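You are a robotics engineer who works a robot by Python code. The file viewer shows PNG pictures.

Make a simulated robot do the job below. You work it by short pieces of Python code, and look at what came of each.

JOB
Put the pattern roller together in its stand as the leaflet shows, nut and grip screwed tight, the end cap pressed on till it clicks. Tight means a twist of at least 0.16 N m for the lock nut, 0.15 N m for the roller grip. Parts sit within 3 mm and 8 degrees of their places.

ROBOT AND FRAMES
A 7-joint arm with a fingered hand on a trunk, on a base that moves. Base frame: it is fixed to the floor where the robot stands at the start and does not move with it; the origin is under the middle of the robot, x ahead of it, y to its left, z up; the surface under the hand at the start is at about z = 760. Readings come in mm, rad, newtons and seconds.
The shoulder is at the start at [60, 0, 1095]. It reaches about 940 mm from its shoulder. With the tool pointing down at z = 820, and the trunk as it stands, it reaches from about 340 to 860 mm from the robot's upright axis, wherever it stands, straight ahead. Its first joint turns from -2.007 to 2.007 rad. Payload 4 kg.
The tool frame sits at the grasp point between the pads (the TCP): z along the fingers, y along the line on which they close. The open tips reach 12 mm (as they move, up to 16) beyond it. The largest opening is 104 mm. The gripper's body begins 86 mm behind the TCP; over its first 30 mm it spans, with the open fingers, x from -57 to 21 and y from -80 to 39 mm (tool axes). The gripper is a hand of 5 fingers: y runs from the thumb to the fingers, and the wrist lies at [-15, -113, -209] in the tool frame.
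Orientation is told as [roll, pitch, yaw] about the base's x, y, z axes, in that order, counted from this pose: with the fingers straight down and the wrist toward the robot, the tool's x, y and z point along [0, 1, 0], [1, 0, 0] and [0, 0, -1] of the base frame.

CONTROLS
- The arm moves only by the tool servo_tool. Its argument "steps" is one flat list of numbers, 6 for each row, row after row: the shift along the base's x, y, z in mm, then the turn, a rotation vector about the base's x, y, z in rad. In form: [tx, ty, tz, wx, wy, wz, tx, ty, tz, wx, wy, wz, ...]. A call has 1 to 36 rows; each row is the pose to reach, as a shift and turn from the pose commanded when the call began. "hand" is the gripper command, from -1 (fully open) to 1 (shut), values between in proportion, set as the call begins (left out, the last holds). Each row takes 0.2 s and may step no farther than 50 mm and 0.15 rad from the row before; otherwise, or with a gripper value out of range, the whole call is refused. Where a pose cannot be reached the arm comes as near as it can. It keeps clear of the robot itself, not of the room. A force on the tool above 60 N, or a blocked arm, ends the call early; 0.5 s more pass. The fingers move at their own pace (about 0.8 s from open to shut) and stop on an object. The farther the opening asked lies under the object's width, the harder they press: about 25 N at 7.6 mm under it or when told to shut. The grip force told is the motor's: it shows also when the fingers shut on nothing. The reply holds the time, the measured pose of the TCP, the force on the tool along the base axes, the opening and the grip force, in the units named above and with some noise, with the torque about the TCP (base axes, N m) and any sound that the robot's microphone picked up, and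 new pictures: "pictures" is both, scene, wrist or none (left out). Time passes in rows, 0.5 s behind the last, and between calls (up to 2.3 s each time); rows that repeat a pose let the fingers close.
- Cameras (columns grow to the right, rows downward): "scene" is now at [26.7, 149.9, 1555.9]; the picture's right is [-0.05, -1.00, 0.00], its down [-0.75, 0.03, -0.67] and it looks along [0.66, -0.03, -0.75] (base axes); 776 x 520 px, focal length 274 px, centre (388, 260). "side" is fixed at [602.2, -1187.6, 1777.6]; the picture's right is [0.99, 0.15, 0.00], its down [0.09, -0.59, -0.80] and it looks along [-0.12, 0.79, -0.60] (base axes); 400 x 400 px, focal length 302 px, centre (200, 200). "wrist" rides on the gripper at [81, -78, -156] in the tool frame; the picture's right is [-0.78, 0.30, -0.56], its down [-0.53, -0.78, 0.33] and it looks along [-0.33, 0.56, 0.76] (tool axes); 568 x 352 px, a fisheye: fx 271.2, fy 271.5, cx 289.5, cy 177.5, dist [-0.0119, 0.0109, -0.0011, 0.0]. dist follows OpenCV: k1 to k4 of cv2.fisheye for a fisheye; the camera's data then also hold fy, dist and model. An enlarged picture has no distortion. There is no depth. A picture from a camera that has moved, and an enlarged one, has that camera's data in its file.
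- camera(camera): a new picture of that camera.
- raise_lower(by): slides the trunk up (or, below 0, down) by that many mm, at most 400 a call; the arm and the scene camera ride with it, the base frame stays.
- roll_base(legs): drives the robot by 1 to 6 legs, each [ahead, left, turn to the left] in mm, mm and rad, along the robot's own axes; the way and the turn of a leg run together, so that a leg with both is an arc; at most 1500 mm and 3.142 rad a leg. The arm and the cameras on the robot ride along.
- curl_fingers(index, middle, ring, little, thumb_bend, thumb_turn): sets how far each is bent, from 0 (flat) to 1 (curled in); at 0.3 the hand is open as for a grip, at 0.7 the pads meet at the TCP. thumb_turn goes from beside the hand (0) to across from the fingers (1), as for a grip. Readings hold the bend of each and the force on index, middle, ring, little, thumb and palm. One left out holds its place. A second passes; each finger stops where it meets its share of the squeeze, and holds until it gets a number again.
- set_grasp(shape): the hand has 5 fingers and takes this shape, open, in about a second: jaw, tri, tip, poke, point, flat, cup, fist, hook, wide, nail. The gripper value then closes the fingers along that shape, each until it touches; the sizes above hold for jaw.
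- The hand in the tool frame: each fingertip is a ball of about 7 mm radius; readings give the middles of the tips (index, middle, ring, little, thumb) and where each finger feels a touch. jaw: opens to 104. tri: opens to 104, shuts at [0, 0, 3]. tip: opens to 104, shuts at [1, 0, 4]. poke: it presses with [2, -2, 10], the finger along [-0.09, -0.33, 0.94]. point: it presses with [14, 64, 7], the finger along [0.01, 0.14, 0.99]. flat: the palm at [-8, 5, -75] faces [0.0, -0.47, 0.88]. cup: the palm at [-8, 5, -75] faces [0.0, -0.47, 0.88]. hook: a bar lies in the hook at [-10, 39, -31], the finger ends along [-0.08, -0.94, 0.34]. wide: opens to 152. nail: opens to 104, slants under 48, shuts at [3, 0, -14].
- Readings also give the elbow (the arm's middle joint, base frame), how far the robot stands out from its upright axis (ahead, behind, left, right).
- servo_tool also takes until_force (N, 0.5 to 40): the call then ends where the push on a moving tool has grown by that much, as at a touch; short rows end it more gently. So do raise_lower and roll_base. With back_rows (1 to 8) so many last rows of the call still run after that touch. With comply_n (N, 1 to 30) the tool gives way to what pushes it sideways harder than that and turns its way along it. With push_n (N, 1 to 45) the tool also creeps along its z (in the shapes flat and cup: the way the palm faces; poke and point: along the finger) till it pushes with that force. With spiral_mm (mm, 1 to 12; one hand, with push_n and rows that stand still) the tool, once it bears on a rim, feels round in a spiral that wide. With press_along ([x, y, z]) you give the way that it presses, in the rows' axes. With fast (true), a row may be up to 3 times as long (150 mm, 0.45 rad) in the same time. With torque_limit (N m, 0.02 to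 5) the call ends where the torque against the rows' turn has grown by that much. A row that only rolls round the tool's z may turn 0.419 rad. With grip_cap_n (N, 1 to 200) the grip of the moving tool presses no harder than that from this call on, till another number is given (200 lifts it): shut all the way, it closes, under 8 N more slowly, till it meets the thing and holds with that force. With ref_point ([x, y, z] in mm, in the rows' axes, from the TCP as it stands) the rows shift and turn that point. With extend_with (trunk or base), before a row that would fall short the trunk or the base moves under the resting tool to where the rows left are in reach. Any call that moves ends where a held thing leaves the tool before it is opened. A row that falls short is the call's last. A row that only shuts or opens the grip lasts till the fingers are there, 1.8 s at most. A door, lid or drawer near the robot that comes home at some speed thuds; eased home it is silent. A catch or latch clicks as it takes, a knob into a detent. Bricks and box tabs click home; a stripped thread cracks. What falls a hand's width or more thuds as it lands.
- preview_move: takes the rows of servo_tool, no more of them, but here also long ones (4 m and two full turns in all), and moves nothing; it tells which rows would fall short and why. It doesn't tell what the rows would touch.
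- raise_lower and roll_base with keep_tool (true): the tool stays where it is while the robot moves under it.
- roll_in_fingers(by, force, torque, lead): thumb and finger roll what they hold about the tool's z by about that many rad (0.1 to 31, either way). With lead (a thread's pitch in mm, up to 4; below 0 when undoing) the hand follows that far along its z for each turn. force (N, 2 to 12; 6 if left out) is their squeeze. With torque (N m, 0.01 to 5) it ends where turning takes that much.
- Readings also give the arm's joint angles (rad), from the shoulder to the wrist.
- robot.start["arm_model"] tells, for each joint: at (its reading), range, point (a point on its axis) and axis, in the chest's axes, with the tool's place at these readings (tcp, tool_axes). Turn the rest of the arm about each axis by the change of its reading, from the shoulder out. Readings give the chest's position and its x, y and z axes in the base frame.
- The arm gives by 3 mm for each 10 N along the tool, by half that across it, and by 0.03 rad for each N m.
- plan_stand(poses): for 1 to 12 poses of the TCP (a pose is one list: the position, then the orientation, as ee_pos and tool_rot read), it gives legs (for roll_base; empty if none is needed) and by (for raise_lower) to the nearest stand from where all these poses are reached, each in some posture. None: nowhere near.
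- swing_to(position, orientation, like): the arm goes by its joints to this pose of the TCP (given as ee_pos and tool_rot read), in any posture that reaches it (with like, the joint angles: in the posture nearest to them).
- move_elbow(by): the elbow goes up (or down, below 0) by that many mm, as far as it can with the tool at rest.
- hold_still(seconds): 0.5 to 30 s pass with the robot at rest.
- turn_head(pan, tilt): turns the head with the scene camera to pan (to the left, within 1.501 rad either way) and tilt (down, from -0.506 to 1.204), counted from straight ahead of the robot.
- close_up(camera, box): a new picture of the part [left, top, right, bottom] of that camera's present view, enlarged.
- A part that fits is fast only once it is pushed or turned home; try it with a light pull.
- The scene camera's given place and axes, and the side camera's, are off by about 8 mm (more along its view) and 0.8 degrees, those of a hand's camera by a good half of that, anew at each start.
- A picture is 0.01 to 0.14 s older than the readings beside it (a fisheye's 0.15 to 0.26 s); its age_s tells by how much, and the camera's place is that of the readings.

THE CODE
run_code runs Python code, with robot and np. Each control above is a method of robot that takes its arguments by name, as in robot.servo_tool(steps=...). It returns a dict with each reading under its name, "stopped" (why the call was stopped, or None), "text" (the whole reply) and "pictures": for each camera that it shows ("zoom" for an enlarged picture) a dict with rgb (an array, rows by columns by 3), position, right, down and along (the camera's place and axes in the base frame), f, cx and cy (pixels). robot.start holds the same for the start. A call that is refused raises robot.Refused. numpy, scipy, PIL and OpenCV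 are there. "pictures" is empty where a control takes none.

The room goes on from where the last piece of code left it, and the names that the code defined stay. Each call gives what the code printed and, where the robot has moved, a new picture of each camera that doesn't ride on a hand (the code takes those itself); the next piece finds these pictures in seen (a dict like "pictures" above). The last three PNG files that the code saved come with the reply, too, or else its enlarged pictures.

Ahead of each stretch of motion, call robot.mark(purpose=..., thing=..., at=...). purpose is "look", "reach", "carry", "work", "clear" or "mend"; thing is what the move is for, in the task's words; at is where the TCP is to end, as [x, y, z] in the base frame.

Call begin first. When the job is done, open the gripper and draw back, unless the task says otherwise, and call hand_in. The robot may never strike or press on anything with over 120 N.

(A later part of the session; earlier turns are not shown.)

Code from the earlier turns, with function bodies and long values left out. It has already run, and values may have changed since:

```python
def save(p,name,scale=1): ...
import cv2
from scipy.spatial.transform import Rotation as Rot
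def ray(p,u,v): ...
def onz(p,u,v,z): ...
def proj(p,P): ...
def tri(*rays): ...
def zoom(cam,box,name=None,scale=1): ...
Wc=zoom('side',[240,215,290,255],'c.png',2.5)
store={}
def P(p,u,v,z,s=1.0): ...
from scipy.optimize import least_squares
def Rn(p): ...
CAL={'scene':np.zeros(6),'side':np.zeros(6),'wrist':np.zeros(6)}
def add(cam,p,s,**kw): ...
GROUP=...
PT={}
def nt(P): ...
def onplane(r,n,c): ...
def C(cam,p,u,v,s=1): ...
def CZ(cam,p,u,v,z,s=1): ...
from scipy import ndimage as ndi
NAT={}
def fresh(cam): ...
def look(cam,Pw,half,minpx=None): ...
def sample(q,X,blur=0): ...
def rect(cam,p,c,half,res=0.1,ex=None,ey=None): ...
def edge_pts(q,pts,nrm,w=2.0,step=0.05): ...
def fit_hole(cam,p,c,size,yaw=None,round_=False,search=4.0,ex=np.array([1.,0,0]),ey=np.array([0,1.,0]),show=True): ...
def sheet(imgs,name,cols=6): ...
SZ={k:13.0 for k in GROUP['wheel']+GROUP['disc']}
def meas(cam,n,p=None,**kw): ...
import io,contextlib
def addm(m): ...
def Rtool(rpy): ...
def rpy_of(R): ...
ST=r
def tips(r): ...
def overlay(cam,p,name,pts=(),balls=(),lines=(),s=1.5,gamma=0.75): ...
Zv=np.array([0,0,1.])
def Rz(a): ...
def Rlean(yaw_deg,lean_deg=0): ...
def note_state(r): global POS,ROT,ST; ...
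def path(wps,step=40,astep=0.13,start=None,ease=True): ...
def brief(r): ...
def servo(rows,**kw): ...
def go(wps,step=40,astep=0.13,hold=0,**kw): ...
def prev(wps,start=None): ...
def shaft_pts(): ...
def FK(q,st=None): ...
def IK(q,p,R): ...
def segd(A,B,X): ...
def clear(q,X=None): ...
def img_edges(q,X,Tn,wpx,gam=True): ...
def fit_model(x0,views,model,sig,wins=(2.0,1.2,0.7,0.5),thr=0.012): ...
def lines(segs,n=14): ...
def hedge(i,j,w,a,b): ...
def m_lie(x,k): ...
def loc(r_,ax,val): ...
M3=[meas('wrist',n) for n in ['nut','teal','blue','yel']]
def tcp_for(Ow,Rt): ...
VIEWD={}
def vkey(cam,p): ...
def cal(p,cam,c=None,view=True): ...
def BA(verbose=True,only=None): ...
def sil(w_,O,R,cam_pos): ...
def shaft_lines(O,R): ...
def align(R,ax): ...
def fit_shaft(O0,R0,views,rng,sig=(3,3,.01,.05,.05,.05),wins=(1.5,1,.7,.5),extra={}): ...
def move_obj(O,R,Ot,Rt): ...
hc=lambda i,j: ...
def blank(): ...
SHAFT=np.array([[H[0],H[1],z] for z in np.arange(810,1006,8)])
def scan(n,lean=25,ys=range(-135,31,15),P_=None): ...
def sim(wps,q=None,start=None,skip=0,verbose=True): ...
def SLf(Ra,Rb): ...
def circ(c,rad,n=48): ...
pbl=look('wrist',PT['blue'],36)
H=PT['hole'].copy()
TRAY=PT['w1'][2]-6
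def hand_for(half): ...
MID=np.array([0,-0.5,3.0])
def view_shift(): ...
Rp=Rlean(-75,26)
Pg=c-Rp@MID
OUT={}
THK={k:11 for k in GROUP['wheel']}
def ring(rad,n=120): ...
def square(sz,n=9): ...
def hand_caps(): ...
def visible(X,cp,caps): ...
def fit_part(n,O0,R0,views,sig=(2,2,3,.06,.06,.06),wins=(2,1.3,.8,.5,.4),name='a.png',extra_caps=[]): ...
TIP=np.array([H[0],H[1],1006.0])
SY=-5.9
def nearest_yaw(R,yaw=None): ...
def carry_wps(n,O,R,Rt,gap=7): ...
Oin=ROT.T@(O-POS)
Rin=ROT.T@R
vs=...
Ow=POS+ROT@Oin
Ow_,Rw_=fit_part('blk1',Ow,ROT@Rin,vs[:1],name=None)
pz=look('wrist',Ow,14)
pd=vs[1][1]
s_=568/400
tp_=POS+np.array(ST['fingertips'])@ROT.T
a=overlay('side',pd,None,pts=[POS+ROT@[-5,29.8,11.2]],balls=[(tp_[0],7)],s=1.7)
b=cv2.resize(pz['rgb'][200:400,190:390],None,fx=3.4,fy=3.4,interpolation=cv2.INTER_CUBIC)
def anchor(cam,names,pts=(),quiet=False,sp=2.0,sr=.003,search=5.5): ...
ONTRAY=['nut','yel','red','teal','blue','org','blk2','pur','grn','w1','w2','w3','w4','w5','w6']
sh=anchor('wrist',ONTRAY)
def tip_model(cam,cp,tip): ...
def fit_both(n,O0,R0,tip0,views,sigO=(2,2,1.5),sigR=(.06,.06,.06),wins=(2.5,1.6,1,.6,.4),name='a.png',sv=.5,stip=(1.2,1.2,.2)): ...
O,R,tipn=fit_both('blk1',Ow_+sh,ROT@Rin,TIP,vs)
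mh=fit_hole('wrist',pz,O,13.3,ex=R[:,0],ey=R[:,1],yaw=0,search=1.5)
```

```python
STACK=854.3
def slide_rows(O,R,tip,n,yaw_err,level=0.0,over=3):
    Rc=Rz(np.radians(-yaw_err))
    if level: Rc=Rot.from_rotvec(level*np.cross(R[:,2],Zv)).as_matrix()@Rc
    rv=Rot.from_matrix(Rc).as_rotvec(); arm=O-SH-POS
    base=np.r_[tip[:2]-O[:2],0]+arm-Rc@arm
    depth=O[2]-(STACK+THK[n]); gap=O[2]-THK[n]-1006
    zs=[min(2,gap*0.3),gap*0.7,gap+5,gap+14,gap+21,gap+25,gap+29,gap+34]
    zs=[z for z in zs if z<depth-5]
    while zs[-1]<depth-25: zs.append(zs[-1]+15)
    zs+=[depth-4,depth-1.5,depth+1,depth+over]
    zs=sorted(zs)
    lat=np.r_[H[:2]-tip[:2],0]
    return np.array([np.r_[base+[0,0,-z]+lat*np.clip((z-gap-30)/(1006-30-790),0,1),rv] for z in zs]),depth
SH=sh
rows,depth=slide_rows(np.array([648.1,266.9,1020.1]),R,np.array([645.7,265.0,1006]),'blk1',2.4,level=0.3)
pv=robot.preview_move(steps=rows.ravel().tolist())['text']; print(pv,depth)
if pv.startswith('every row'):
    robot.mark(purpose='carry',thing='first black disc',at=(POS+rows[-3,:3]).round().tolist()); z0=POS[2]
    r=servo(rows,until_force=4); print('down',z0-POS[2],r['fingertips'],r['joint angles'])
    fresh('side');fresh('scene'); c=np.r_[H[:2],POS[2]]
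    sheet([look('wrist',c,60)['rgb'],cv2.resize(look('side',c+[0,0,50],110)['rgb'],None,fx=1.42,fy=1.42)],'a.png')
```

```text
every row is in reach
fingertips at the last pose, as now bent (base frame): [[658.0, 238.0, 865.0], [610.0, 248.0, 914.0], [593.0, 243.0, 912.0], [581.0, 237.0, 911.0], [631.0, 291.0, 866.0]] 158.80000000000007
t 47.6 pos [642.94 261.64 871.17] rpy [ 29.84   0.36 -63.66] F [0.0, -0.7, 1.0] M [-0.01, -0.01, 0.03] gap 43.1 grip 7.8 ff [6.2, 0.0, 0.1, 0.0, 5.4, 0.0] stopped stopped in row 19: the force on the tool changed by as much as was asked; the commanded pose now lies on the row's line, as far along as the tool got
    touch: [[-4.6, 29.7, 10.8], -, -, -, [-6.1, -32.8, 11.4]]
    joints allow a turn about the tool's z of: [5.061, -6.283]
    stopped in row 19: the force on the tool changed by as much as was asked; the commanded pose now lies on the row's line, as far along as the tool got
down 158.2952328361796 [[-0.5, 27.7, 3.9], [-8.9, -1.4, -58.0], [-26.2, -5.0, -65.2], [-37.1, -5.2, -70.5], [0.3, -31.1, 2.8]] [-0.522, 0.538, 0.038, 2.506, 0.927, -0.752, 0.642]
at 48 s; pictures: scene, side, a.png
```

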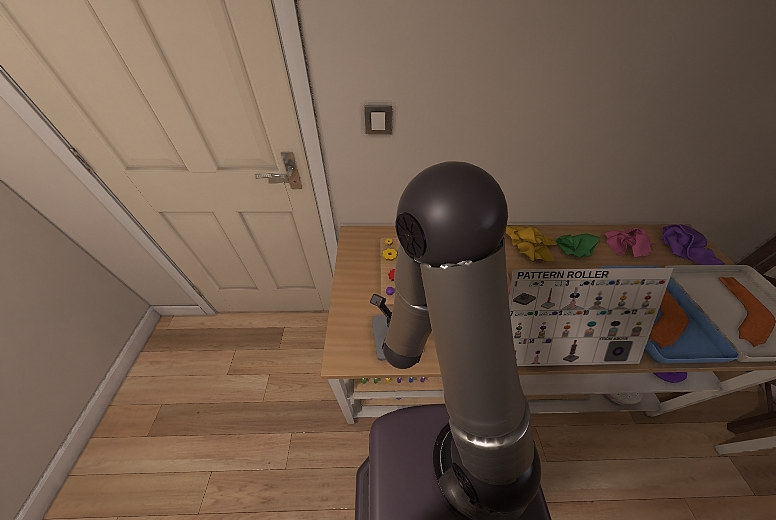

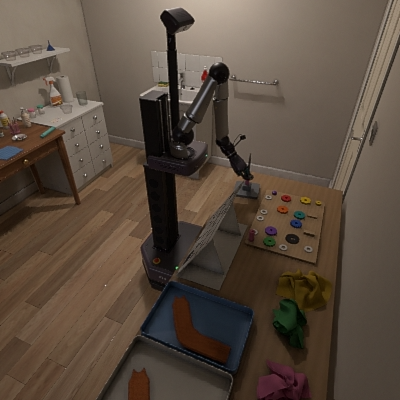

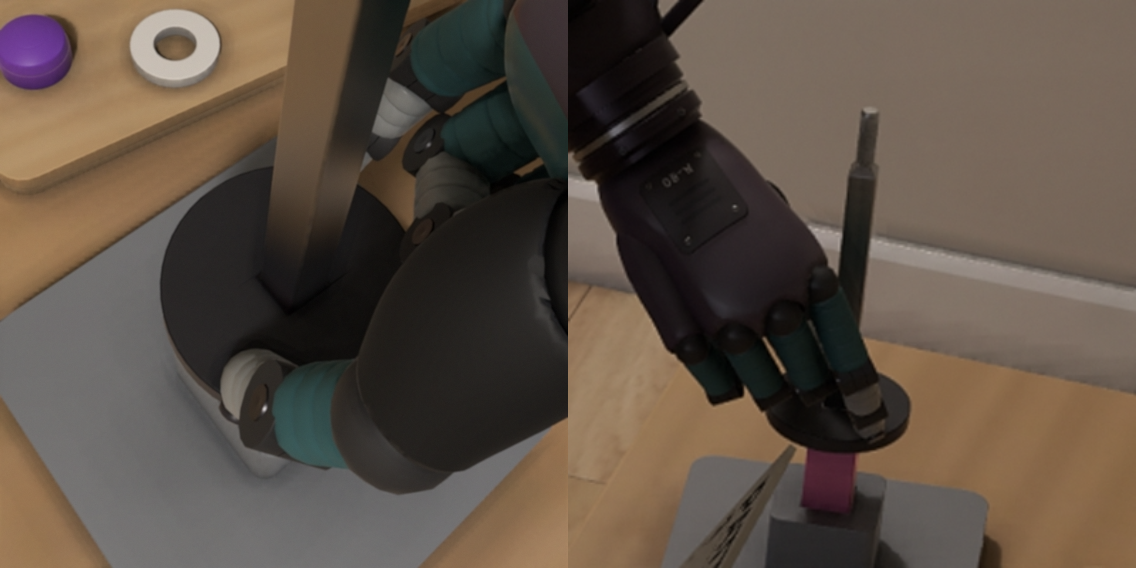

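```python
def outline(n,cam,p,c=None,fold=None):
    c=PT[n] if c is None else c; res=0.1; half=35
    g=np.arange(-half,half,res)+res/2; X=c+g[None,:,None]*np.array([1.,0,0])+g[:,None,None]*np.array([0,1.,0])
    im=sample(cal(p,cam),X,blur=0.7); rr=np.hypot(*np.meshgrid(g,g))
    lo,hi=(11,19) if n!='nut' else (6,11)
    col=np.median(im[(rr>lo)&(rr<hi)],0); d=np.linalg.norm(im-col,axis=2)/np.linalg.norm(col)
    soft=np.clip(1-d/0.36,0,1).astype(np.float32); soft[rr<hi]=1
    a=np.linspace(0,2*np.pi,720,endpoint=False); rad=np.arange(hi,33,0.1)
    prof=ndi.map_coordinates(soft,[(rad[None]*np.sin(a)[:,None]+half)/res-.5,(rad[None]*np.cos(a)[:,None]+half)/res-.5],order=1).sum(1)*0.1+hi
    F=np.fft.rfft(prof); k=6+int(np.argmax(np.abs(F[6:50]))) if fold is None else fold
    cen=(half/res-.5,)*2
    sym=np.median([cv2.warpAffine(soft,cv2.getRotationMatrix2D(cen,360*i/k,1),soft.shape) for i in range(k)],0)
    mk=(cv2.GaussianBlur(sym,(0,0),1)>0.5).astype(np.uint8); ct=max(cv2.findContours(mk,cv2.RETR_EXTERNAL,cv2.CHAIN_APPROX_NONE)[0],key=len)[:,0,:].astype(float)
    ct=(ct+.5)*res-half; ct=ndi.gaussian_filter1d(ct,3,axis=0,mode='wrap')
    if (ct[:,0]*np.roll(ct[:,1],-1)-ct[:,1]*np.roll(ct[:,0],-1)).sum()<0: ct=ct[::-1]
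    tg=np.roll(ct,-3,0)-np.roll(ct,3,0); tg/=np.linalg.norm(tg,axis=1)[:,None]; ct=ct+0.05*np.c_[tg[:,1],-tg[:,0]]
    straight=(np.roll(tg,5,0)*np.roll(tg,-5,0)).sum(1)>0.85
    idx=[i for i in range(0,len(ct),max(1,len(ct)//260)) if straight[i]]
    valley=np.degrees((np.pi-np.angle(F[k]))/k)%(360/k); rs=np.linalg.norm(ct,axis=1)
    # how far a 7 mm ball's middle is from the centre when it sits in a valley
    u=np.array([np.cos(np.radians(valley)),np.sin(np.radians(valley))]); dd=np.arange(45,15,-0.1); seat=next(x for x in dd if np.linalg.norm(ct-x*u,axis=1).min()<7)
    img=np.ascontiguousarray(cv2.resize(np.clip(im,0,255).astype(np.uint8),None,fx=.4,fy=.4))
    for i in idx: cv2.circle(img,tuple(((ct[i]+half)/res*.4).astype(int).tolist()),1,(0,255,0),-1)
    Rp_=Rz(np.radians(HY[n]))
    OUT[n]=(np.c_[ct[idx],np.zeros(len(idx))]@Rp_,np.c_[tg[idx],np.zeros(len(idx))]@Rp_); VAL[n]=(valley,360/k,seat)
    print(n,'teeth',k,'valley %.1f pitch %.1f'%(valley,360/k),'r %.1f..%.1f'%(rs.min(),rs.max()),'ball seat %.1f'%seat)
    return img
HY={'blue':-17.4,'yel':-2.8,'red':-22.3,'grn':-30.0,'pur':-12.2,'org':25.1,'teal':-8.2,'blk2':5.6,'nut':0}; VAL={}
HY.update({k:0 for k in GROUP['washer']})
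ims=[outline('blue','wrist',pbl),outline('yel','wrist',store['w0_a']),outline('red','wrist',store['w0_a']),outline('org','wrist',store['w0_b'],fold=8),outline('teal','wrist',store['w3_h']),outline('pur','scene',store['s1_a']),outline('grn','side',Wc),outline('nut','wrist',M3[0]['p'])]
sheet(ims,'a.png',4)
```

```text
blue teeth 16 valley 16.4 pitch 22.5 r 24.3..28.6 ball seat 34.2
yel teeth 8 valley 19.8 pitch 45.0 r 24.4..28.7 ball seat 32.1
red teeth 12 valley 22.7 pitch 30.0 r 23.8..27.8 ball seat 31.7
org teeth 8 valley 3.0 pitch 45.0 r 23.5..28.6 ball seat 34.3
teal teeth 20 valley 0.6 pitch 18.0 r 26.4..28.4 ball seat 34.3
pur teeth 32 valley 5.5 pitch 11.2 r 27.1..28.1 ball seat 34.5
grn teeth 12 valley 15.3 pitch 30.0 r 24.5..28.3 ball seat 32.1
nut teeth 12 valley 15.4 pitch 30.0 r 13.8..15.2 ball seat 21.1
at 48 s; pictures: a.png
```

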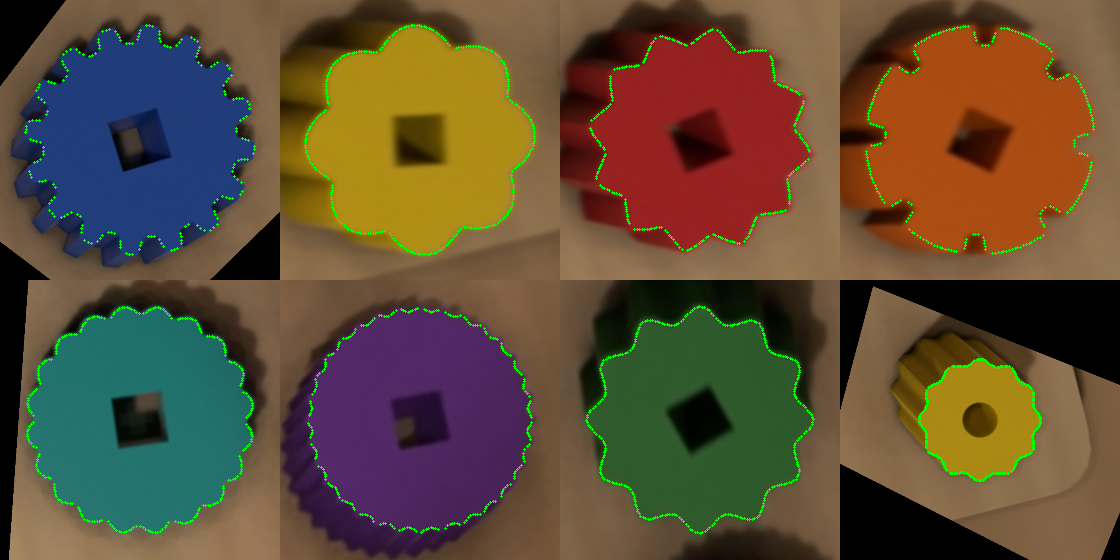

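```python
TOPZ=1006.0
def brief(r):
    print('t',r['time'],'pos',POS,'rpy',np.degrees(rpy_of(ROT)),'F',r['force'],'gap',r['finger_gap'],'grip',r['grip_force'],'ff',[r['finger forces'][i] for i in (0,1,4,5)],'touch',r.get('touch'))
    known=('time','ee_pos','tool_rot','force:','moment','finger_gap','grip_force','shape','bend','finger forces','fingertips','joint','elbow','trunk travel','robot x','stands out','chest','head pan','touch','mean force')
    for l in r['text'].split('\n'):
        if not l.startswith(known): print('   ',l[:230])
def half_of(n): return VAL[n][2] if n in VAL else (39 if n[:3]=='blk' else 25)
def open_of(n): return 44 if n[:3]=='blk' else (41 if n in GROUP['wheel'] else 30)
def exit_wps(Pe,Re):
    S_=SLf(ROT,Re); d=Pe-POS; d[2]=0; L=np.linalg.norm(d); u=d/L; zt=TOPZ+24; at=lambda s,z:np.r_[(POS+u*s)[:2],z]
    w_=[(at(0,TOPZ-5),ROT)] if POS[2]<TOPZ-20 else []
    w_+=[(at(12,zt+2),S_(0.02)),(at(min(75,0.5*L),zt+6),S_(0.22))]
    if L>230: w_+=[(at(0.72*L,955),S_(0.8))]
    else: w_+=[(at(0.92*L,955),S_(0.85))]
    return w_+[(np.r_[Pe[:2],Pe[2]+35],Re),(Pe,Re)]
def checked(wps,skip,extra=0):
    sim(wps,skip=skip); rows=path(wps)
    pv=robot.preview_move(steps=rows.ravel().tolist())['text']
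    assert pv.startswith('every row'),pv
    return np.vstack([rows]+[rows[-1:]]*extra)
def release(label,half):
    robot.mark(purpose='clear',thing=label,at=POS.round().tolist())
    return servo([[0]*6],hand=hand_for(half))
def reach(n,label,yaw,lean,prev_label=None,prev_half=44,hover=12):
    global Pg,Rp
    Rp=Rlean(yaw,lean); Pg=np.r_[PT[n][:2],TRAY+9.6]-Rp@MID
    wps=exit_wps(Pg+[0,0,hover+4],Rp); checked(wps,8)
    if prev_label: release(prev_label,prev_half)
    robot.mark(purpose='reach',thing=label,at=Pg.round().tolist())
    r=servo(path(exit_wps(Pg+[0,0,hover+4],Rp)),hand=hand_for(max(open_of(n),OPENMIN)))
    print('easel',round(min(clear(r['joint angles']).values())),'shaft',round(min(clear(r['joint angles'],SHAFT).values())),r['joint angles'])
def centre(n):
    """offset from the pinch's middle to the part's middle, from the wrist picture"""
    sh=anchor('wrist',ONTRAY)
    with contextlib.redirect_stdout(io.StringIO()): m=meas('wrist',n)
    c=m['c'] if m['rms']<0.1 and abs(m['size']-SZ[n])<0.7 else PT[n]
    d=c-(POS+sh+ROT@np.array(ST['fingertips'])[[0,4]].mean(0)); print(n,'moved',c-PT[n],'yaw %.1f'%np.degrees(m['yaw']),'offset',d)
    return d
def touch_down(n):
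    d=centre(n); dz=d[2]-THK[n]+9.6   # to where the nails stand on the tray
    rows=[[d[0],d[1],min(0,dz+9),0,0,0]]+[[d[0],d[1],dz+z,0,0,0] for z in (5,2.5,1,-0.5,-2)]
    r=servo(rows,hand=hand_for(open_of(n)),until_force=2); return r
OPENMIN=41
reach('blue','blue wheel',-73.6,26,'first black disc')
touch_down('blue')
fresh('side'); sheet([look('wrist',PT['blue'],48)['rgb'],cv2.resize(look('side',PT['blue']+[0,0,10],55)['rgb'],None,fx=1.42,fy=1.42)],'a.png')
```

```text
18 rows; easel {'fore': 119, 'wrist': 126, 'palm': 123, 'cam': 237, 'fing': 119} shaft {'fore': 78, 'wrist': 41, 'cam': 69, 'palm': 118, 'fing': 110} ik err 0.000 q [-0.38  1.23 -0.75  1.47  1.98  0.17 -0.43] elbow [ 612.16  289.45 1209.82]
t 48.8 pos [642.96 261.76 871.33] rpy [ 29.85   0.39 -63.65] F [0.6, 0.5, -0.7] gap 76.2 grip 0.1 ff [0.1, 0.1, 0.1, 0.1] touch None
t 54.7 pos [897.16  -6.93 797.69] rpy [ 26.12   0.24 -74.11] F [-0.3, 0.0, 0.1] gap 70.0 grip 0.1 ff [0.0, 0.0, 0.1, 0.0] touch None
easel 124 shaft 79 [-0.377, 1.227, -0.74, 1.47, 1.974, 0.166, -0.421]
anchor wrist 3 shift at tcp [1.2  0.86 0.31] turn mrad [ 0.99 -0.2   0.69] max res 0.3
blue moved [-0.03  0.03  0.  ] yaw -17.4 offset [ -1.72  -0.78 -12.51]
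t 56.8 pos [895.68  -9.36 783.71] rpy [ 26.15   0.23 -74.12] F [0.6, -0.4, 1.4] gap 53.3 grip 8.0 ff [4.5, 0.1, 4.7, 0.0] touch [[0.7, 29.8, 4.8], None, None, None, [0.0, -27.2, 4.4]]
    stopped in row 6: the force on the tool changed by as much as was asked; the commanded pose now lies on the row's line, as far along as the tool got
at 57 s; pictures: scene, side, a.png
```

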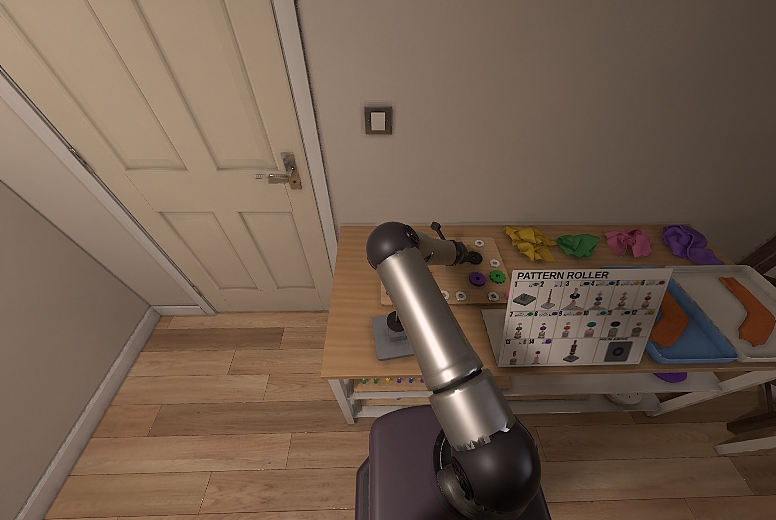

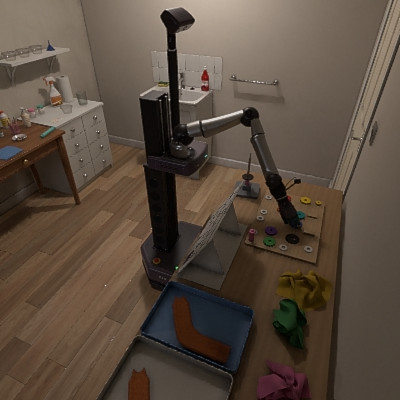

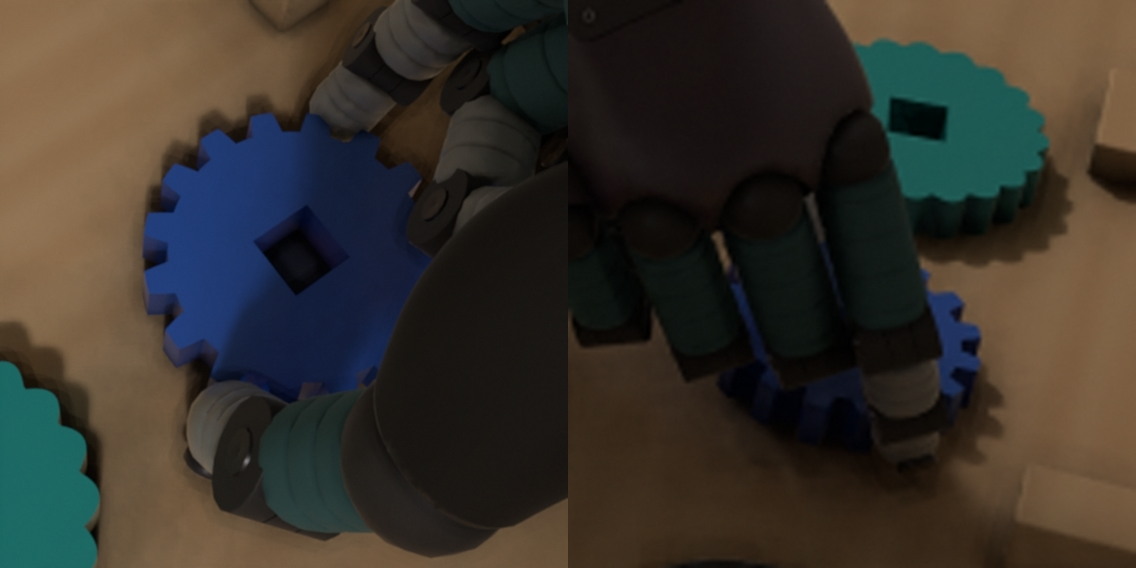

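```python
def in_hand(n):
    global Oin,Rin,SH
    SH=anchor('wrist',[k for k in ONTRAY if k!=n]); p=look('wrist',PT[n],42 if n[0]!='w' else 26)
    O,R=fit_part(n,PT[n],Rz(np.radians(HY[n])),[('wrist',p,'w')],sig=(2,2,.5,.015,.015,.06),name=None)
    Oin=ROT.T@(O-SH-POS); Rin=ROT.T@R
    return O-SH,R
def carry(n,label,O,R,yaw=None,hand=1):
    Rt=nearest_yaw(R) if yaw is None else Rz(np.radians(yaw-np.degrees(rpy_of(ROT)[2])))@R
    wps=carry_wps(n,O,align(R,Zv),align(Rt,Zv),gap=6); rows=checked(wps,-5,1)
    rows=np.vstack([[0,0,3,0,0,0],rows])
    robot.mark(purpose='carry',thing=label,at=wps[-1][0].round().tolist())
    r=servo(rows,hand=hand); print(r['joint angles'],r['fingertips'][0],r['fingertips'][4])
    if n in ONTRAY: ONTRAY.remove(n)
def over_tip(n,dO=np.zeros(3),wins=(2.5,1.6,1,.6,.4)):
    global SH,O,R,tipn,vs
    fresh('side'); SH=anchor('wrist',ONTRAY); Ow=POS+SH+ROT@Oin+dO
    vs=[('wrist',look('wrist',Ow,40 if n[0]!='w' else 25),'w'),('side',look('side',Ow-[0,0,14],45),'d')]
    O,R,tipn=fit_both(n,Ow,ROT@Rin,TIP,vs,wins=wins)
    print('in-hand change',ROT.T@(O-SH-POS)-Oin)
O,R=in_hand('blue'); carry('blue','blue wheel',O,R); over_tip('blue')
```

```text
anchor wrist 2 shift at tcp [0.98 2.09 0.43] turn mrad [ 0.45 -0.4   0.89] max res 0.1
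blue at [898.62  -6.24 783.51] tilt deg [3.41 7.79] yaw -19.9 sd [0.02 0.09 0.21] [0.25 0.27 0.07] inliers 79 of 183 | in tool [ 3.21 -2.2   1.81]
15 rows; easel {'fore': 116, 'wrist': 120, 'palm': 123, 'cam': 229, 'fing': 119} shaft {'fore': 81, 'wrist': 95, 'palm': 103, 'cam': 168, 'fing': 68} ik err 0.023 q [-1.95  1.01 -1.9   2.42  1.22  0.61  0.33] elbow [ 243.88  535.79 1281.74]
t 60.9 pos [ 643.44  265.33 1024.62] rpy [ 26.47   0.15 -59.94] F [0.2, -0.3, -0.3] gap 49.9 grip 8.1 ff [7.4, 0.0, 7.4, 0.1] touch [[-0.1, 28.4, 3.9], None, None, None, [0.2, -26.9, 3.0]]
[-0.627, -0.112, -0.077, 2.424, 1.946, -0.59, -0.668] [0.8, 32.9, 4.0] [-0.9, -32.4, 3.1]
anchor wrist 8 shift at tcp [0.18 1.48 0.17] turn mrad [-1.27 -0.69 -1.64] max res 0.3
blue part-tip [-0.02  1.4  16.98] tilt deg [-1.27  7.23] yaw -5.6 sd [0.25 0.25 0.08] inliers 114 of 245 tip [ 645.47  264.77 1005.94] view [-0.14  0.01  2.02] tip pts [19, 34]
in-hand change [-1.36  1.93  0.71]
at 61 s; pictures: scene, side, a.png
```

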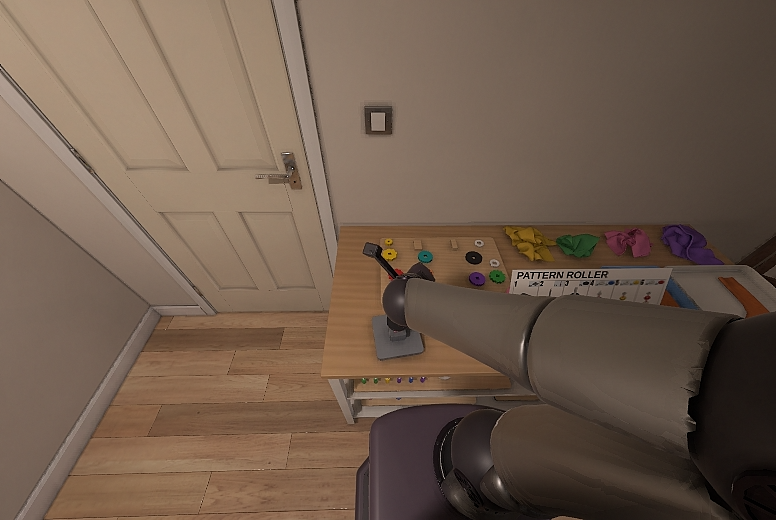

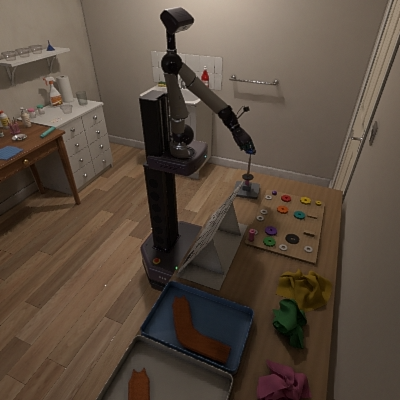

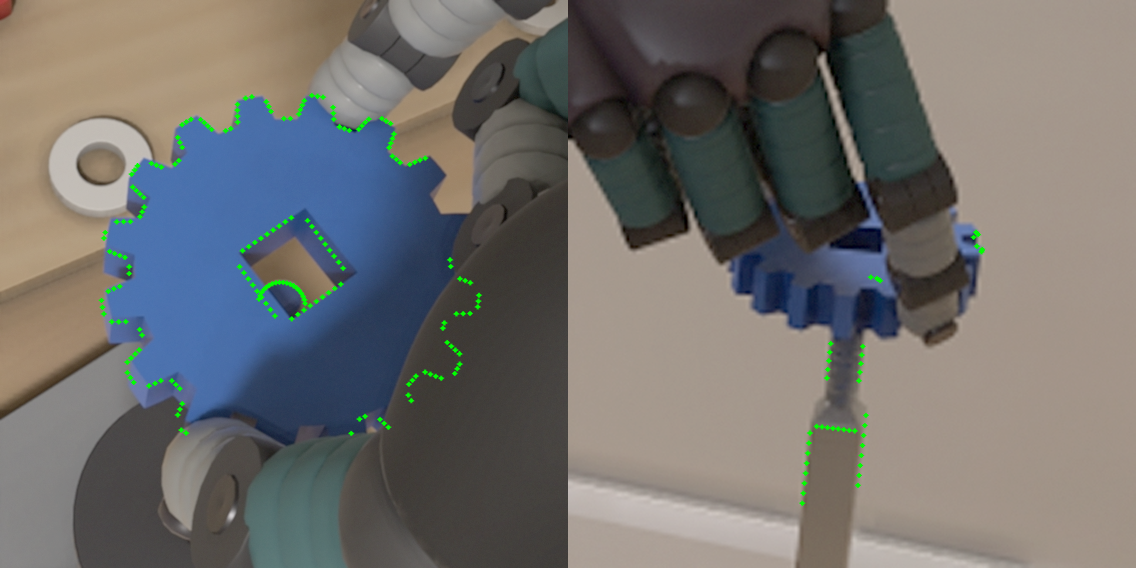

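```python
def img_edges(q,X,Tn,wpx,first=None):
    """first: for points on a top face's rim (face to the left of the tangent), the first clear edge from the face outward"""
    uv=proj(q,X); t_=proj(q,X+Tn*0.1)-uv; t_/=np.linalg.norm(t_,axis=1)[:,None]+1e-12; nr=np.c_[-t_[:,1],t_[:,0]]   # picture seen from above: nr points away from the face
    s=np.arange(-wpx-2,wpx+2.01,0.25); im=np.sqrt(q['rgb'].astype(np.float32)+4); im=cv2.GaussianBlur(im,(0,0),0.9)
    v=0
    for dt in (-1.5,0,1.5):
        pp=uv[:,None,:]+s[None,:,None]*nr[:,None,:]+dt*t_[:,None,:]-0.5
        v=v+np.stack([ndi.map_coordinates(im[...,k],[pp[...,1],pp[...,0]],order=1,mode='nearest') for k in range(3)],-1)/3
    g=np.linalg.norm(ndi.gaussian_filter1d(v,2,axis=1,order=1),axis=2)
    off=np.zeros(len(X));wt=np.zeros(len(X)); H_,W=im.shape[:2]
    for j,gi in enumerate(g):
        if first is not None and first[j]:
            c=gi[8:-8]; pk=np.where((c>=gi[6:-10])&(c>=gi[10:-6])&(c>=gi[7:-9])&(c>=gi[9:-7])&(c>max(0.022,0.15*c.max())))[0]
            if not len(pk): continue
            i=8+pk[0]
        else: i=8+int(np.argmax((gi*np.exp(-0.5*(s/wpx)**2))[8:-8]))
        lo,hi=i-4,i+5; ww=np.maximum(gi[lo:hi]-0.6*gi[i],0)
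        if gi[i]>=gi[i-2] and gi[i]>=gi[i+2] and 2<uv[j,0]<W-2 and 2<uv[j,1]<H_-2:
            off[j]=(s[lo:hi]*ww).sum()/max(ww.sum(),1e-9); wt[j]=gi[i]
    return uv+off[:,None]*nr,nr,wt
def fit_model(x0,views,model,sig,wins=(2.0,1.2,0.7,0.5),thr=0.012,first={}):
    x=np.array(x0,float); sig=np.array(sig,float); qs=[cal(p,c) for c,p,k in views]
    for wmm in wins:
        E_=[]
        for q,(c,p,k) in zip(qs,views):
            X,Tn=model(x,k); sc=q['f']/np.mean((X-q['position'])@q['along'])
            e,nr,wt=img_edges(q,X,Tn,max(2.0,wmm*sc),first.get(k)); E_.append((e,nr,(wt>thr)*1.0,sc))
        def f(y):
            out=[]
            for q,(c,p,k),(e,nr,wt,sc) in zip(qs,views,E_):
                z=((proj(q,model(y,k)[0])-e)*nr).sum(1)*wt/max(0.8,0.1*sc,0.25*wmm*sc)
                out.append(np.sign(z)*1.5*np.sqrt(np.log1p((z/1.5)**2)))
            return np.concatenate([(y-x0)/sig]+out)
        s=least_squares(f,x,x_scale=sig); x=s.x
    sd=np.sqrt(np.diag(np.linalg.pinv(s.jac.T@s.jac))); res=np.abs(s.fun[len(x):])
    return x,sd,'inliers %d of %d'%(((res<1.5)&(res>0)).sum(),len(res))
def part_pts(n,O0,R0,c,cp,caps):
    cl=R0.T@(cp-O0); X,Tn=OUT[n]; X=X.copy(); fs=np.ones(len(X),bool)
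    nr=np.c_[Tn[:,1],-Tn[:,0],0*Tn[:,0]]; face=((cl-X)*nr).sum(1)>0
    if n[:3]=='blk' or n[0]=='w': X[face,2]=-THK[n]; fs[:]=False
    Xh,Th=ring(SZ[n]/2,36) if (n[0]=='w' or n=='nut') else square(SZ[n])
    X=np.r_[X,Xh];Tn=np.r_[Tn,-Th]; fs=np.r_[fs,np.ones(len(Xh),bool)]; W_=X@R0.T+O0; ok=visible(W_,cp,caps)
    if c=='wrist':
        L=(W_-POS)@ROT; ok&=~((L[:,0]<-11)&(L[:,1]<22))
    return X[ok],Tn[ok],fs[ok]
def by_hole(n,O0,R0,p,search=3.0):
    m=fit_hole('wrist',p,O0,SZ[n],yaw=0,round_=(n[0]=='w' or n=='nut'),search=search,ex=R0[:,0],ey=R0[:,1],show=False)
    print('  hole: shift',m['c']-O0,'turn %.1f size %.2f rms %.2f'%(np.degrees(m['yaw']),m['size'],m['rms']))
    return (m['c'],R0@Rz(m['yaw'])) if m['rms']<0.12 else (O0,R0)
def fit_part(n,O0,R0,views,sig=(2,2,3,.06,.06,.06),wins=(1.5,1.2,.8,.6),name='a.png'):
    O0,R0=by_hole(n,O0,R0,views[0][1]); caps=hand_caps()
    sg={k:part_pts(n,O0,R0,c,cal(p,c)['position'],caps) for c,p,k in views}; views=[v for v in views if len(sg[v[2]][0])>8]
    def model(x,k):
        R=Rot.from_rotvec(x[3:6]).as_matrix()@R0; return sg[k][0]@R.T+O0+x[:3],sg[k][1]@R.T
    x,sd,info=fit_model(np.zeros(6),views,model,sig,wins=wins,thr=0.008,first={k:v[2] for k,v in sg.items()})
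    O,R=O0+x[:3],Rot.from_rotvec(x[3:6]).as_matrix()@R0
    print(n,'at',O,'tilt deg',np.degrees(R[:2,2]),'yaw %.1f'%np.degrees(np.arctan2(R[1,0],R[0,0])),info)
    if name: sheet([overlay(c,p,None,pts=model(x,k)[0],s=568/p['rgb'].shape[0],gamma=0.6) for c,p,k in views],name)
    return O,R
def fit_both(n,O0,R0,tip0,views,sigO=(2,2,1.5),sigR=(.06,.06,.06),wins=(1.5,1.2,.8,.6),name='a.png',sv=.5,stip=(1.2,1.2,.2)):
    O0,R0=by_hole(n,O0,R0,views[0][1]); caps=hand_caps(); sg={}; first={}
    for c,p,k in views:
        cp=cal(p,c)['position']; X,Tn,fs=part_pts(n,O0,R0,c,cp,caps)
        Xt,Tt=tip_model(c,cp,tip0); W_=Xt+tip0; okt=visible(W_,cp,caps)
        for zz in (0,-THK[n]):
            s=(O0[2]+zz-W_[:,2])/(cp[2]-W_[:,2]); Q=(W_+(cp-W_)*s[:,None]-O0)@R0; rr=np.linalg.norm(Q[:,:2],axis=1)
            inh=rr<SZ[n]/2-.7 if (n[0]=='w' or n=='nut') else np.abs(Q[:,:2]).max(1)<SZ[n]/2-.9
            okt&=(s<0)|inh|(rr>np.linalg.norm(OUT[n][0][:,:2],axis=1).max()+1)
        sg[k]=(X,Tn,Xt[okt],Tt[okt],c); first[k]=np.r_[fs,np.zeros(okt.sum(),bool)]
    def model(x,k):
        X,Tn,Xt,Tt,c=sg[k]; R=Rot.from_rotvec(x[3:6]).as_matrix()@R0; sh=-x[9:12] if c=='wrist' else 0
        return np.r_[X@R.T+O0+x[:3]+(x[9:12] if c!='wrist' else 0),Xt+tip0+x[6:9]+sh],np.r_[Tn@R.T,Tt]
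    x,sd,info=fit_model(np.zeros(12),views,model,list(sigO)+list(sigR)+list(stip)+[sv]*3,wins=wins,thr=0.008,first=first)
    O,R=O0+x[:3]+x[9:12],Rot.from_rotvec(x[3:6]).as_matrix()@R0; tip=tip0+x[6:9]
    print(n,'part-tip',O-tip,'tilt deg',np.degrees(R[:2,2]),'yaw %.1f'%np.degrees(np.arctan2(R[1,0],R[0,0])),'sd',np.degrees(sd[3:6]),info,'tip',tip,'view',x[9:12],'tip pts',[len(v[2]) for v in sg.values()])
    if name: sheet([overlay(c,p,None,pts=model(x,k)[0],s=568/p['rgb'].shape[0],gamma=0.6) for c,p,k in views],name)
    return O,R,tip
Ow=POS+SH+ROT@(MID+[0,0.5,0])+[0,0,1.4]
O,R,tipn=fit_both('blue',Ow,Rz(np.radians(-3.5)),TIP,vs); print(ROT.T@(O-SH-POS))
```

```text
hole: shift [ 0.13 -1.66  0.  ] turn -0.6 size 12.72 rms 0.02
blue part-tip [-0.44  0.26 17.7 ] tilt deg [ 0.11 -0.14] yaw -4.0 sd [0.22 0.22 0.06] inliers 191 of 211 tip [ 645.5   265.19 1005.89] view [ 0.2  -0.5  -0.16] tip pts [14, 34]
[-0.02  1.91  1.32]
at 61 s; pictures: a.png
```

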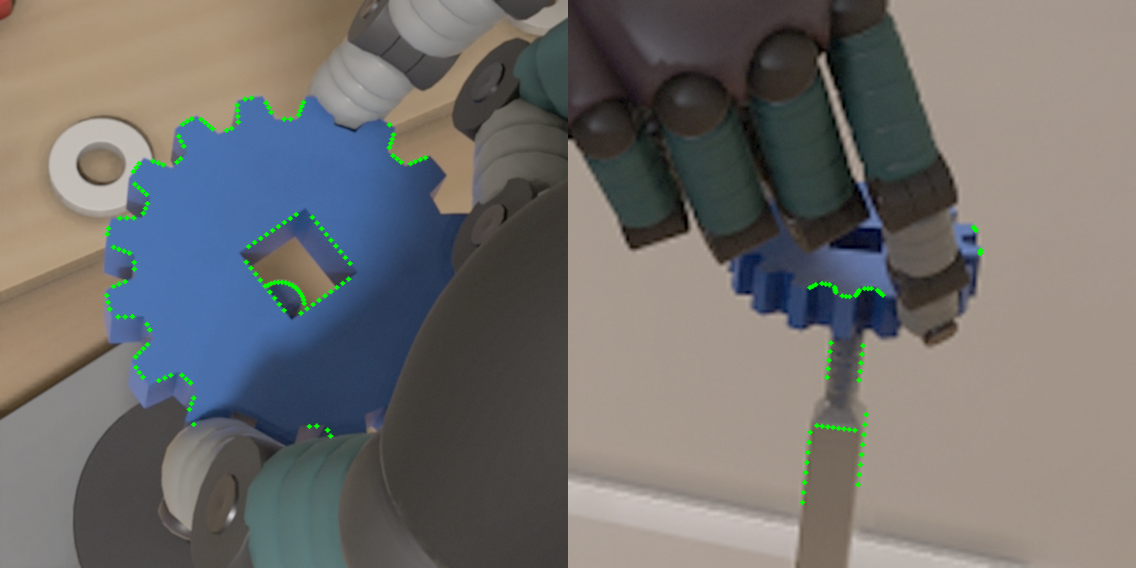

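```python
def slide(n,label,level=1.0,force=4,over=3):
    global STACK
    y=np.degrees(np.arctan2(R[1,0],R[0,0])); ye=0 if (n[0]=='w' or n=='nut') else (y-SY+45)%90-45
    rows,depth=slide_rows(O,R,tipn,n,ye,level,over)
    pv=robot.preview_move(steps=rows.ravel().tolist())['text']; assert pv.startswith('every row'),pv
    robot.mark(purpose='carry',thing=label,at=(POS+rows[-3,:3]).round().tolist()); z0=POS[2]
    r=servo(rows,until_force=force); print('down %.1f of %.1f'%(z0-POS[2],depth),r['joint angles'])
    fresh('side'); c=np.r_[H[:2],POS[2]]
    sheet([cv2.resize(look('wrist',c,50)['rgb'],(400,400)),look('side',c+[0,0,5],60)['rgb']],'a.png')
    return z0-POS[2]-depth
STACK=861.3
slide('blue','blue wheel')
```

```text
t 68.5 pos [643.5  265.75 872.73] rpy [ 26.21   0.14 -61.64] F [0.6, -0.2, 1.6] gap 50.2 grip 7.9 ff [7.8, 0.0, 7.7, 0.1] touch [[0.0, 28.8, 3.5], None, None, None, [0.7, -27.5, 2.6]]
    stopped in row 18: the force on the tool changed by as much as was asked; the commanded pose now lies on the row's line, as far along as the tool got
down 151.9 of 151.3 [-0.604, 0.51, -0.045, 2.484, 0.991, -0.665, 0.527]
at 69 s; pictures: scene, side, a.png
```

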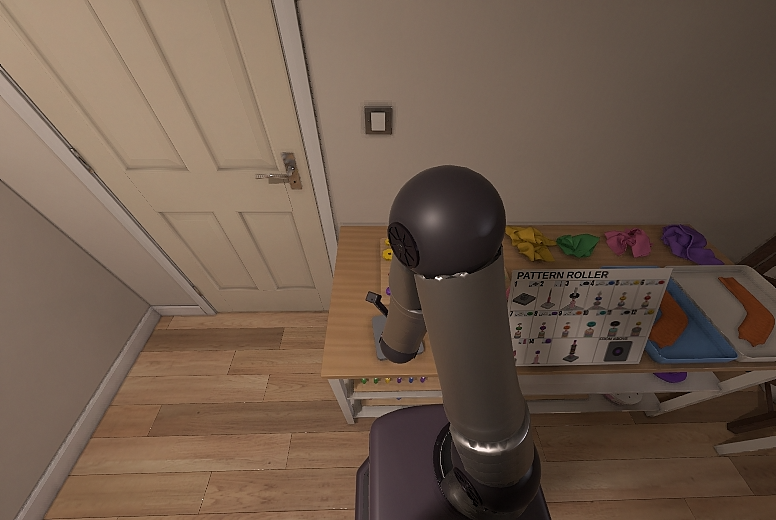

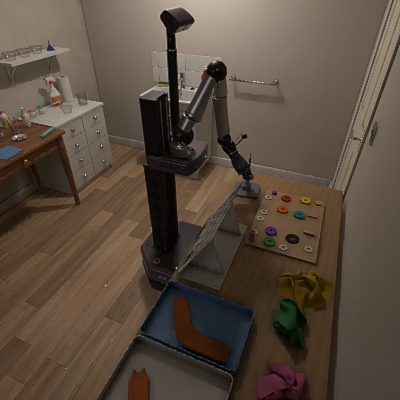

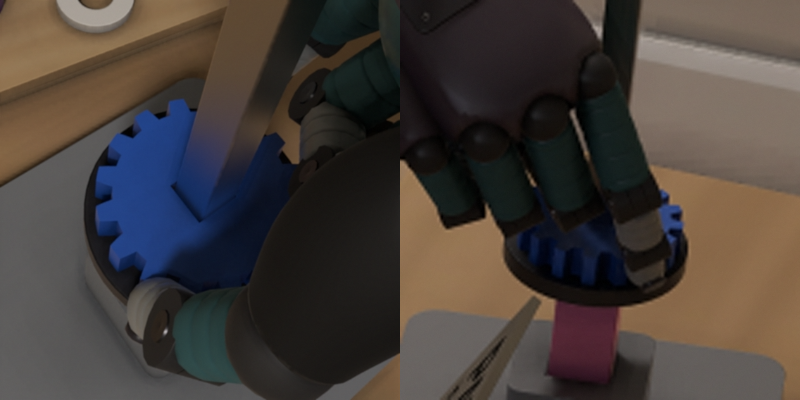

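```python
STACK=872.3
def release(label,half,up=16):
    robot.mark(purpose='clear',thing=label,at=(POS+[0,0,up]).round().tolist())
    return servo([[0]*6,[0,0,up*0.35,0,0,0],[0,0,up,0,0,0]],hand=hand_for(half))
def xh(): v=ROT[:,0].copy(); v[2]=0; return v/np.linalg.norm(v)
def reach(n,label,yaw,lean,prev_label=None,prev_half=42,hover=14):
    global Pg,Rp
    Rp=Rlean(yaw,lean); Pg=np.r_[PT[n][:2],TRAY+9.6]-Rp@MID
    wps=exit_wps(Pg+[0,0,hover],Rp); checked(wps,8)
    if prev_label: release(prev_label,prev_half)
    robot.mark(purpose='reach',thing=label,at=Pg.round().tolist())
    r=servo(path(exit_wps(Pg+[0,0,hover],Rp)),hand=hand_for(open_of(n)))
    print('easel',round(min(clear(r['joint angles']).values())),'shaft',round(min(clear(r['joint angles'],SHAFT).values())),r['joint angles'])
def touch_down(n):
    d=centre(n); dz=d[2]-THK[n]+9.6
    if n[0]=='w' or n[:3]=='blk': d=d+1.3*xh()
    rows=[[d[0],d[1],min(0,dz+8),0,0,0]]+[[d[0],d[1],dz+z,0,0,0] for z in (4,2,0.5,-1,-2.5)]
    return servo(rows,until_force=2)
def open_of(n): return 44 if n[:3]=='blk' else (42 if n in GROUP['wheel'] else 30)
def peek(c,half=35):
    fresh('side'); sheet([cv2.resize(look('wrist',c,half)['rgb'],(400,400)),look('side',c+[0,0,5],half+5)['rgb']],'a.png')
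reach('w2','first washer',-65,26,'blue wheel')
r=touch_down('w2'); print(r['fingertips']); peek(PT['w2'])
```

```text
16 rows; easel {'fore': 91, 'wrist': 73, 'palm': 65, 'cam': 162, 'fing': 65} shaft {'fore': 95, 'wrist': 36, 'cam': 72, 'palm': 128, 'fing': 93} ik err 0.000 q [ 0.27  0.87  0.15  2.08  0.39 -0.62  0.42] elbow [ 519.34  113.67 1320.06]
t 70.3 pos [644.82 265.16 886.96] rpy [ 26.29   0.06 -61.67] F [0.5, -0.5, 0.8] gap 71.5 grip 0.0 ff [0.0, 0.0, 0.1, 0.1] touch None
t 74.1 pos [739.73  65.17 800.87] rpy [ 25.99  -0.15 -65.12] F [0.7, -0.4, -0.9] gap 45.6 grip 0.1 ff [0.0, 0.0, 0.1, 0.1] touch None
easel 79 shaft 95 [0.267, 0.862, 0.154, 2.089, 0.396, -0.618, 0.417]
anchor wrist 9 shift at tcp [ 1.07  0.8  -0.18] turn mrad [2.12 1.44 0.36] max res 3.3
w2 moved [0.07 0.   0.  ] yaw 0.0 offset [ -0.8   -0.26 -20.79]
t 75.8 pos [740.36  63.91 783.37] rpy [ 25.88  -0.05 -65.03] F [0.0, 0.5, 0.3] gap 46.1 grip 0.2 ff [0.0, 0.1, 0.4, 0.1] touch [None, None, None, None, [-6.3, -33.0, 11.0]]
    stopped in row 5: the force on the tool changed by as much as was asked; the commanded pose now lies on the row's line, as far along as the tool got
[[-0.3, 30.4, 3.7], [-9.2, -4.5, -46.2], [-24.6, -7.1, -55.6], [-36.1, -8.7, -62.2], [0.5, -30.6, 2.5]]
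at 76 s; pictures: scene, side, a.png
```

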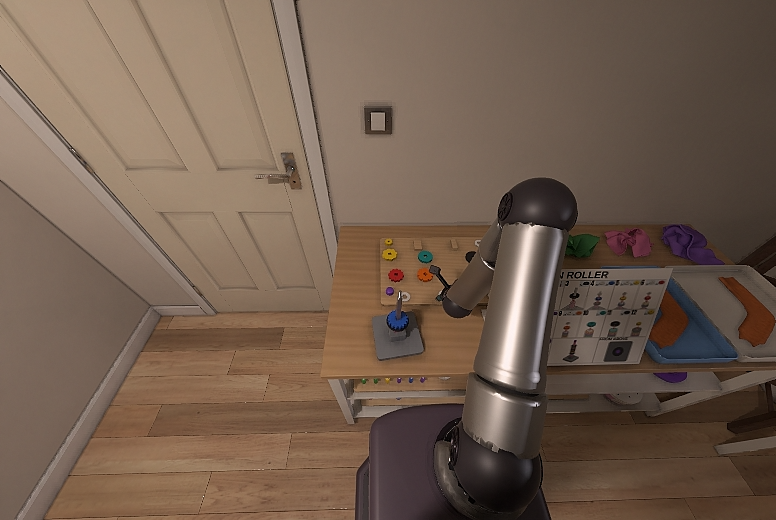

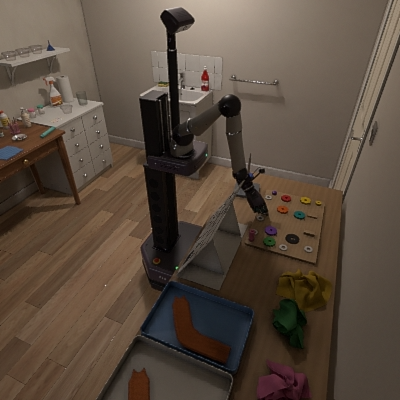

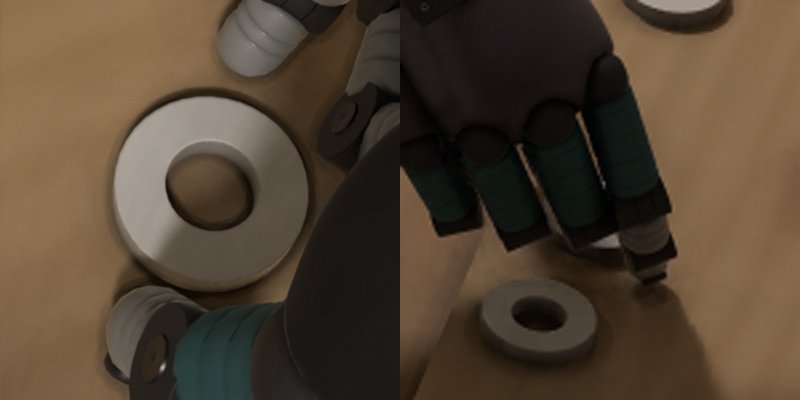

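```python
robot.mark(purpose='reach',thing='first washer',at=(POS+[0,0,2]).round().tolist())
r=servo([[0,0,2,0,0,0]]*4,hand=1,grip_cap_n=8); print(r['fingertips']); peek(PT['w2'])
```

```text
t 77.3 pos [740.3   64.55 786.88] rpy [ 25.98  -0.13 -65.13] F [0.4, -0.4, 1.2] gap 23.3 grip 4.2 ff [3.6, 0.1, 3.4, 0.1] touch [[-4.3, 16.7, 9.4], None, None, None, [-3.2, -17.1, 9.8]]
[[0.1, 15.1, 2.8], [-8.0, -2.8, -50.4], [-24.9, -6.8, -58.0], [-36.7, -8.0, -63.9], [1.2, -16.6, 2.1]]
at 77 s; pictures: scene, side, a.png
```

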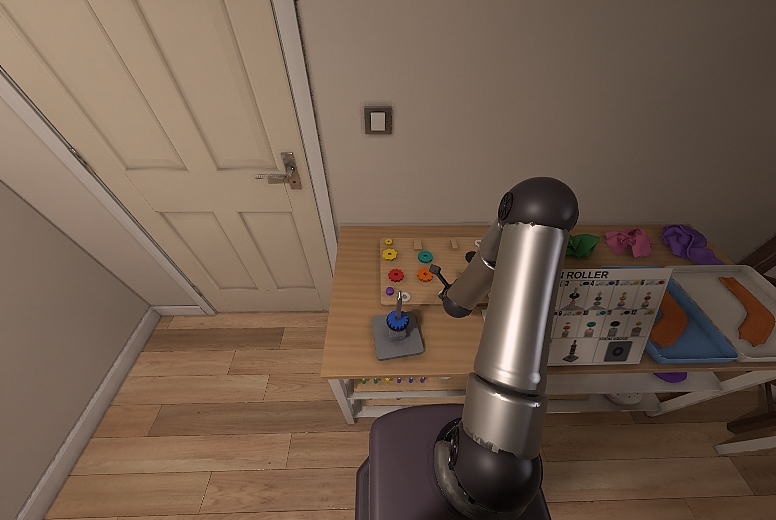

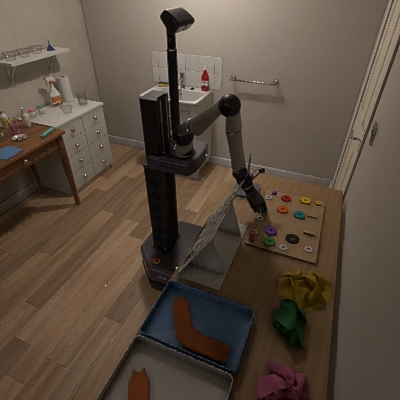

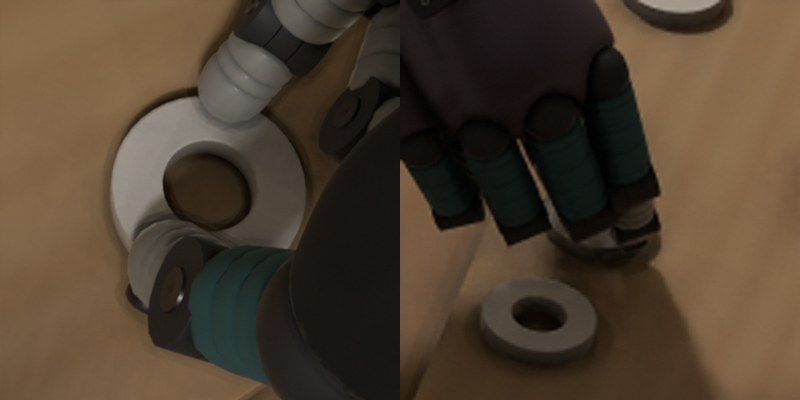

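```python
def lift_check(n,label,up=18):
    global Oin,Rin,SH,O,R
    robot.mark(purpose='carry',thing=label,at=(POS+[0,0,up]).round().tolist())
    r=servo([[0,0,z,0,0,0] for z in (2,8,up)]); print(r['fingertips'][0],r['fingertips'][4])
    if n in ONTRAY: ONTRAY.remove(n)
    SH=anchor('wrist',ONTRAY); fresh('side')
    Ow=POS+SH+ROT@np.array([-3.6,np.array(r['fingertips'])[[0,4],1].mean(),9.0]); vs=[('wrist',look('wrist',Ow,26 if n[0]=='w' else 42),'w'),('side',look('side',Ow,35),'d')]
    O,R=fit_part(n,Ow,Rz(np.radians(HY[n])),vs,sig=(2,2,1.5,.08,.08,.06),wins=(2,1.5,1.2,.8,.6))
    Oin=ROT.T@(O-SH-POS); Rin=ROT.T@R; print('in tool',Oin)
lift_check('w2','first washer')
```

```text
t 78.6 pos [741.26  65.94 802.9 ] rpy [ 25.96  -0.05 -65.04] F [-0.1, 0.2, -0.5] gap 21.4 grip 4.2 ff [2.2, 0.0, 2.3, 0.0] touch [[-5.2, 15.2, 10.8], None, None, None, [-5.5, -18.5, 9.6]]
[0.1, 15.1, 2.8] [1.2, -16.6, 2.1]
anchor wrist 8 shift at tcp [-0.06  0.4  -0.27] turn mrad [-0.06  0.57 -1.29] max res 3.3
  hole: shift [-2.07  2.39  0.  ] turn 0.0 size 17.59 rms 0.14
w2 at [740.99  67.18 793.26] tilt deg [3.91 0.2 ] yaw 0.1 inliers 54 of 67
in tool [-3.96 -0.86  8.49]
at 79 s; pictures: scene, side, a.png
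```

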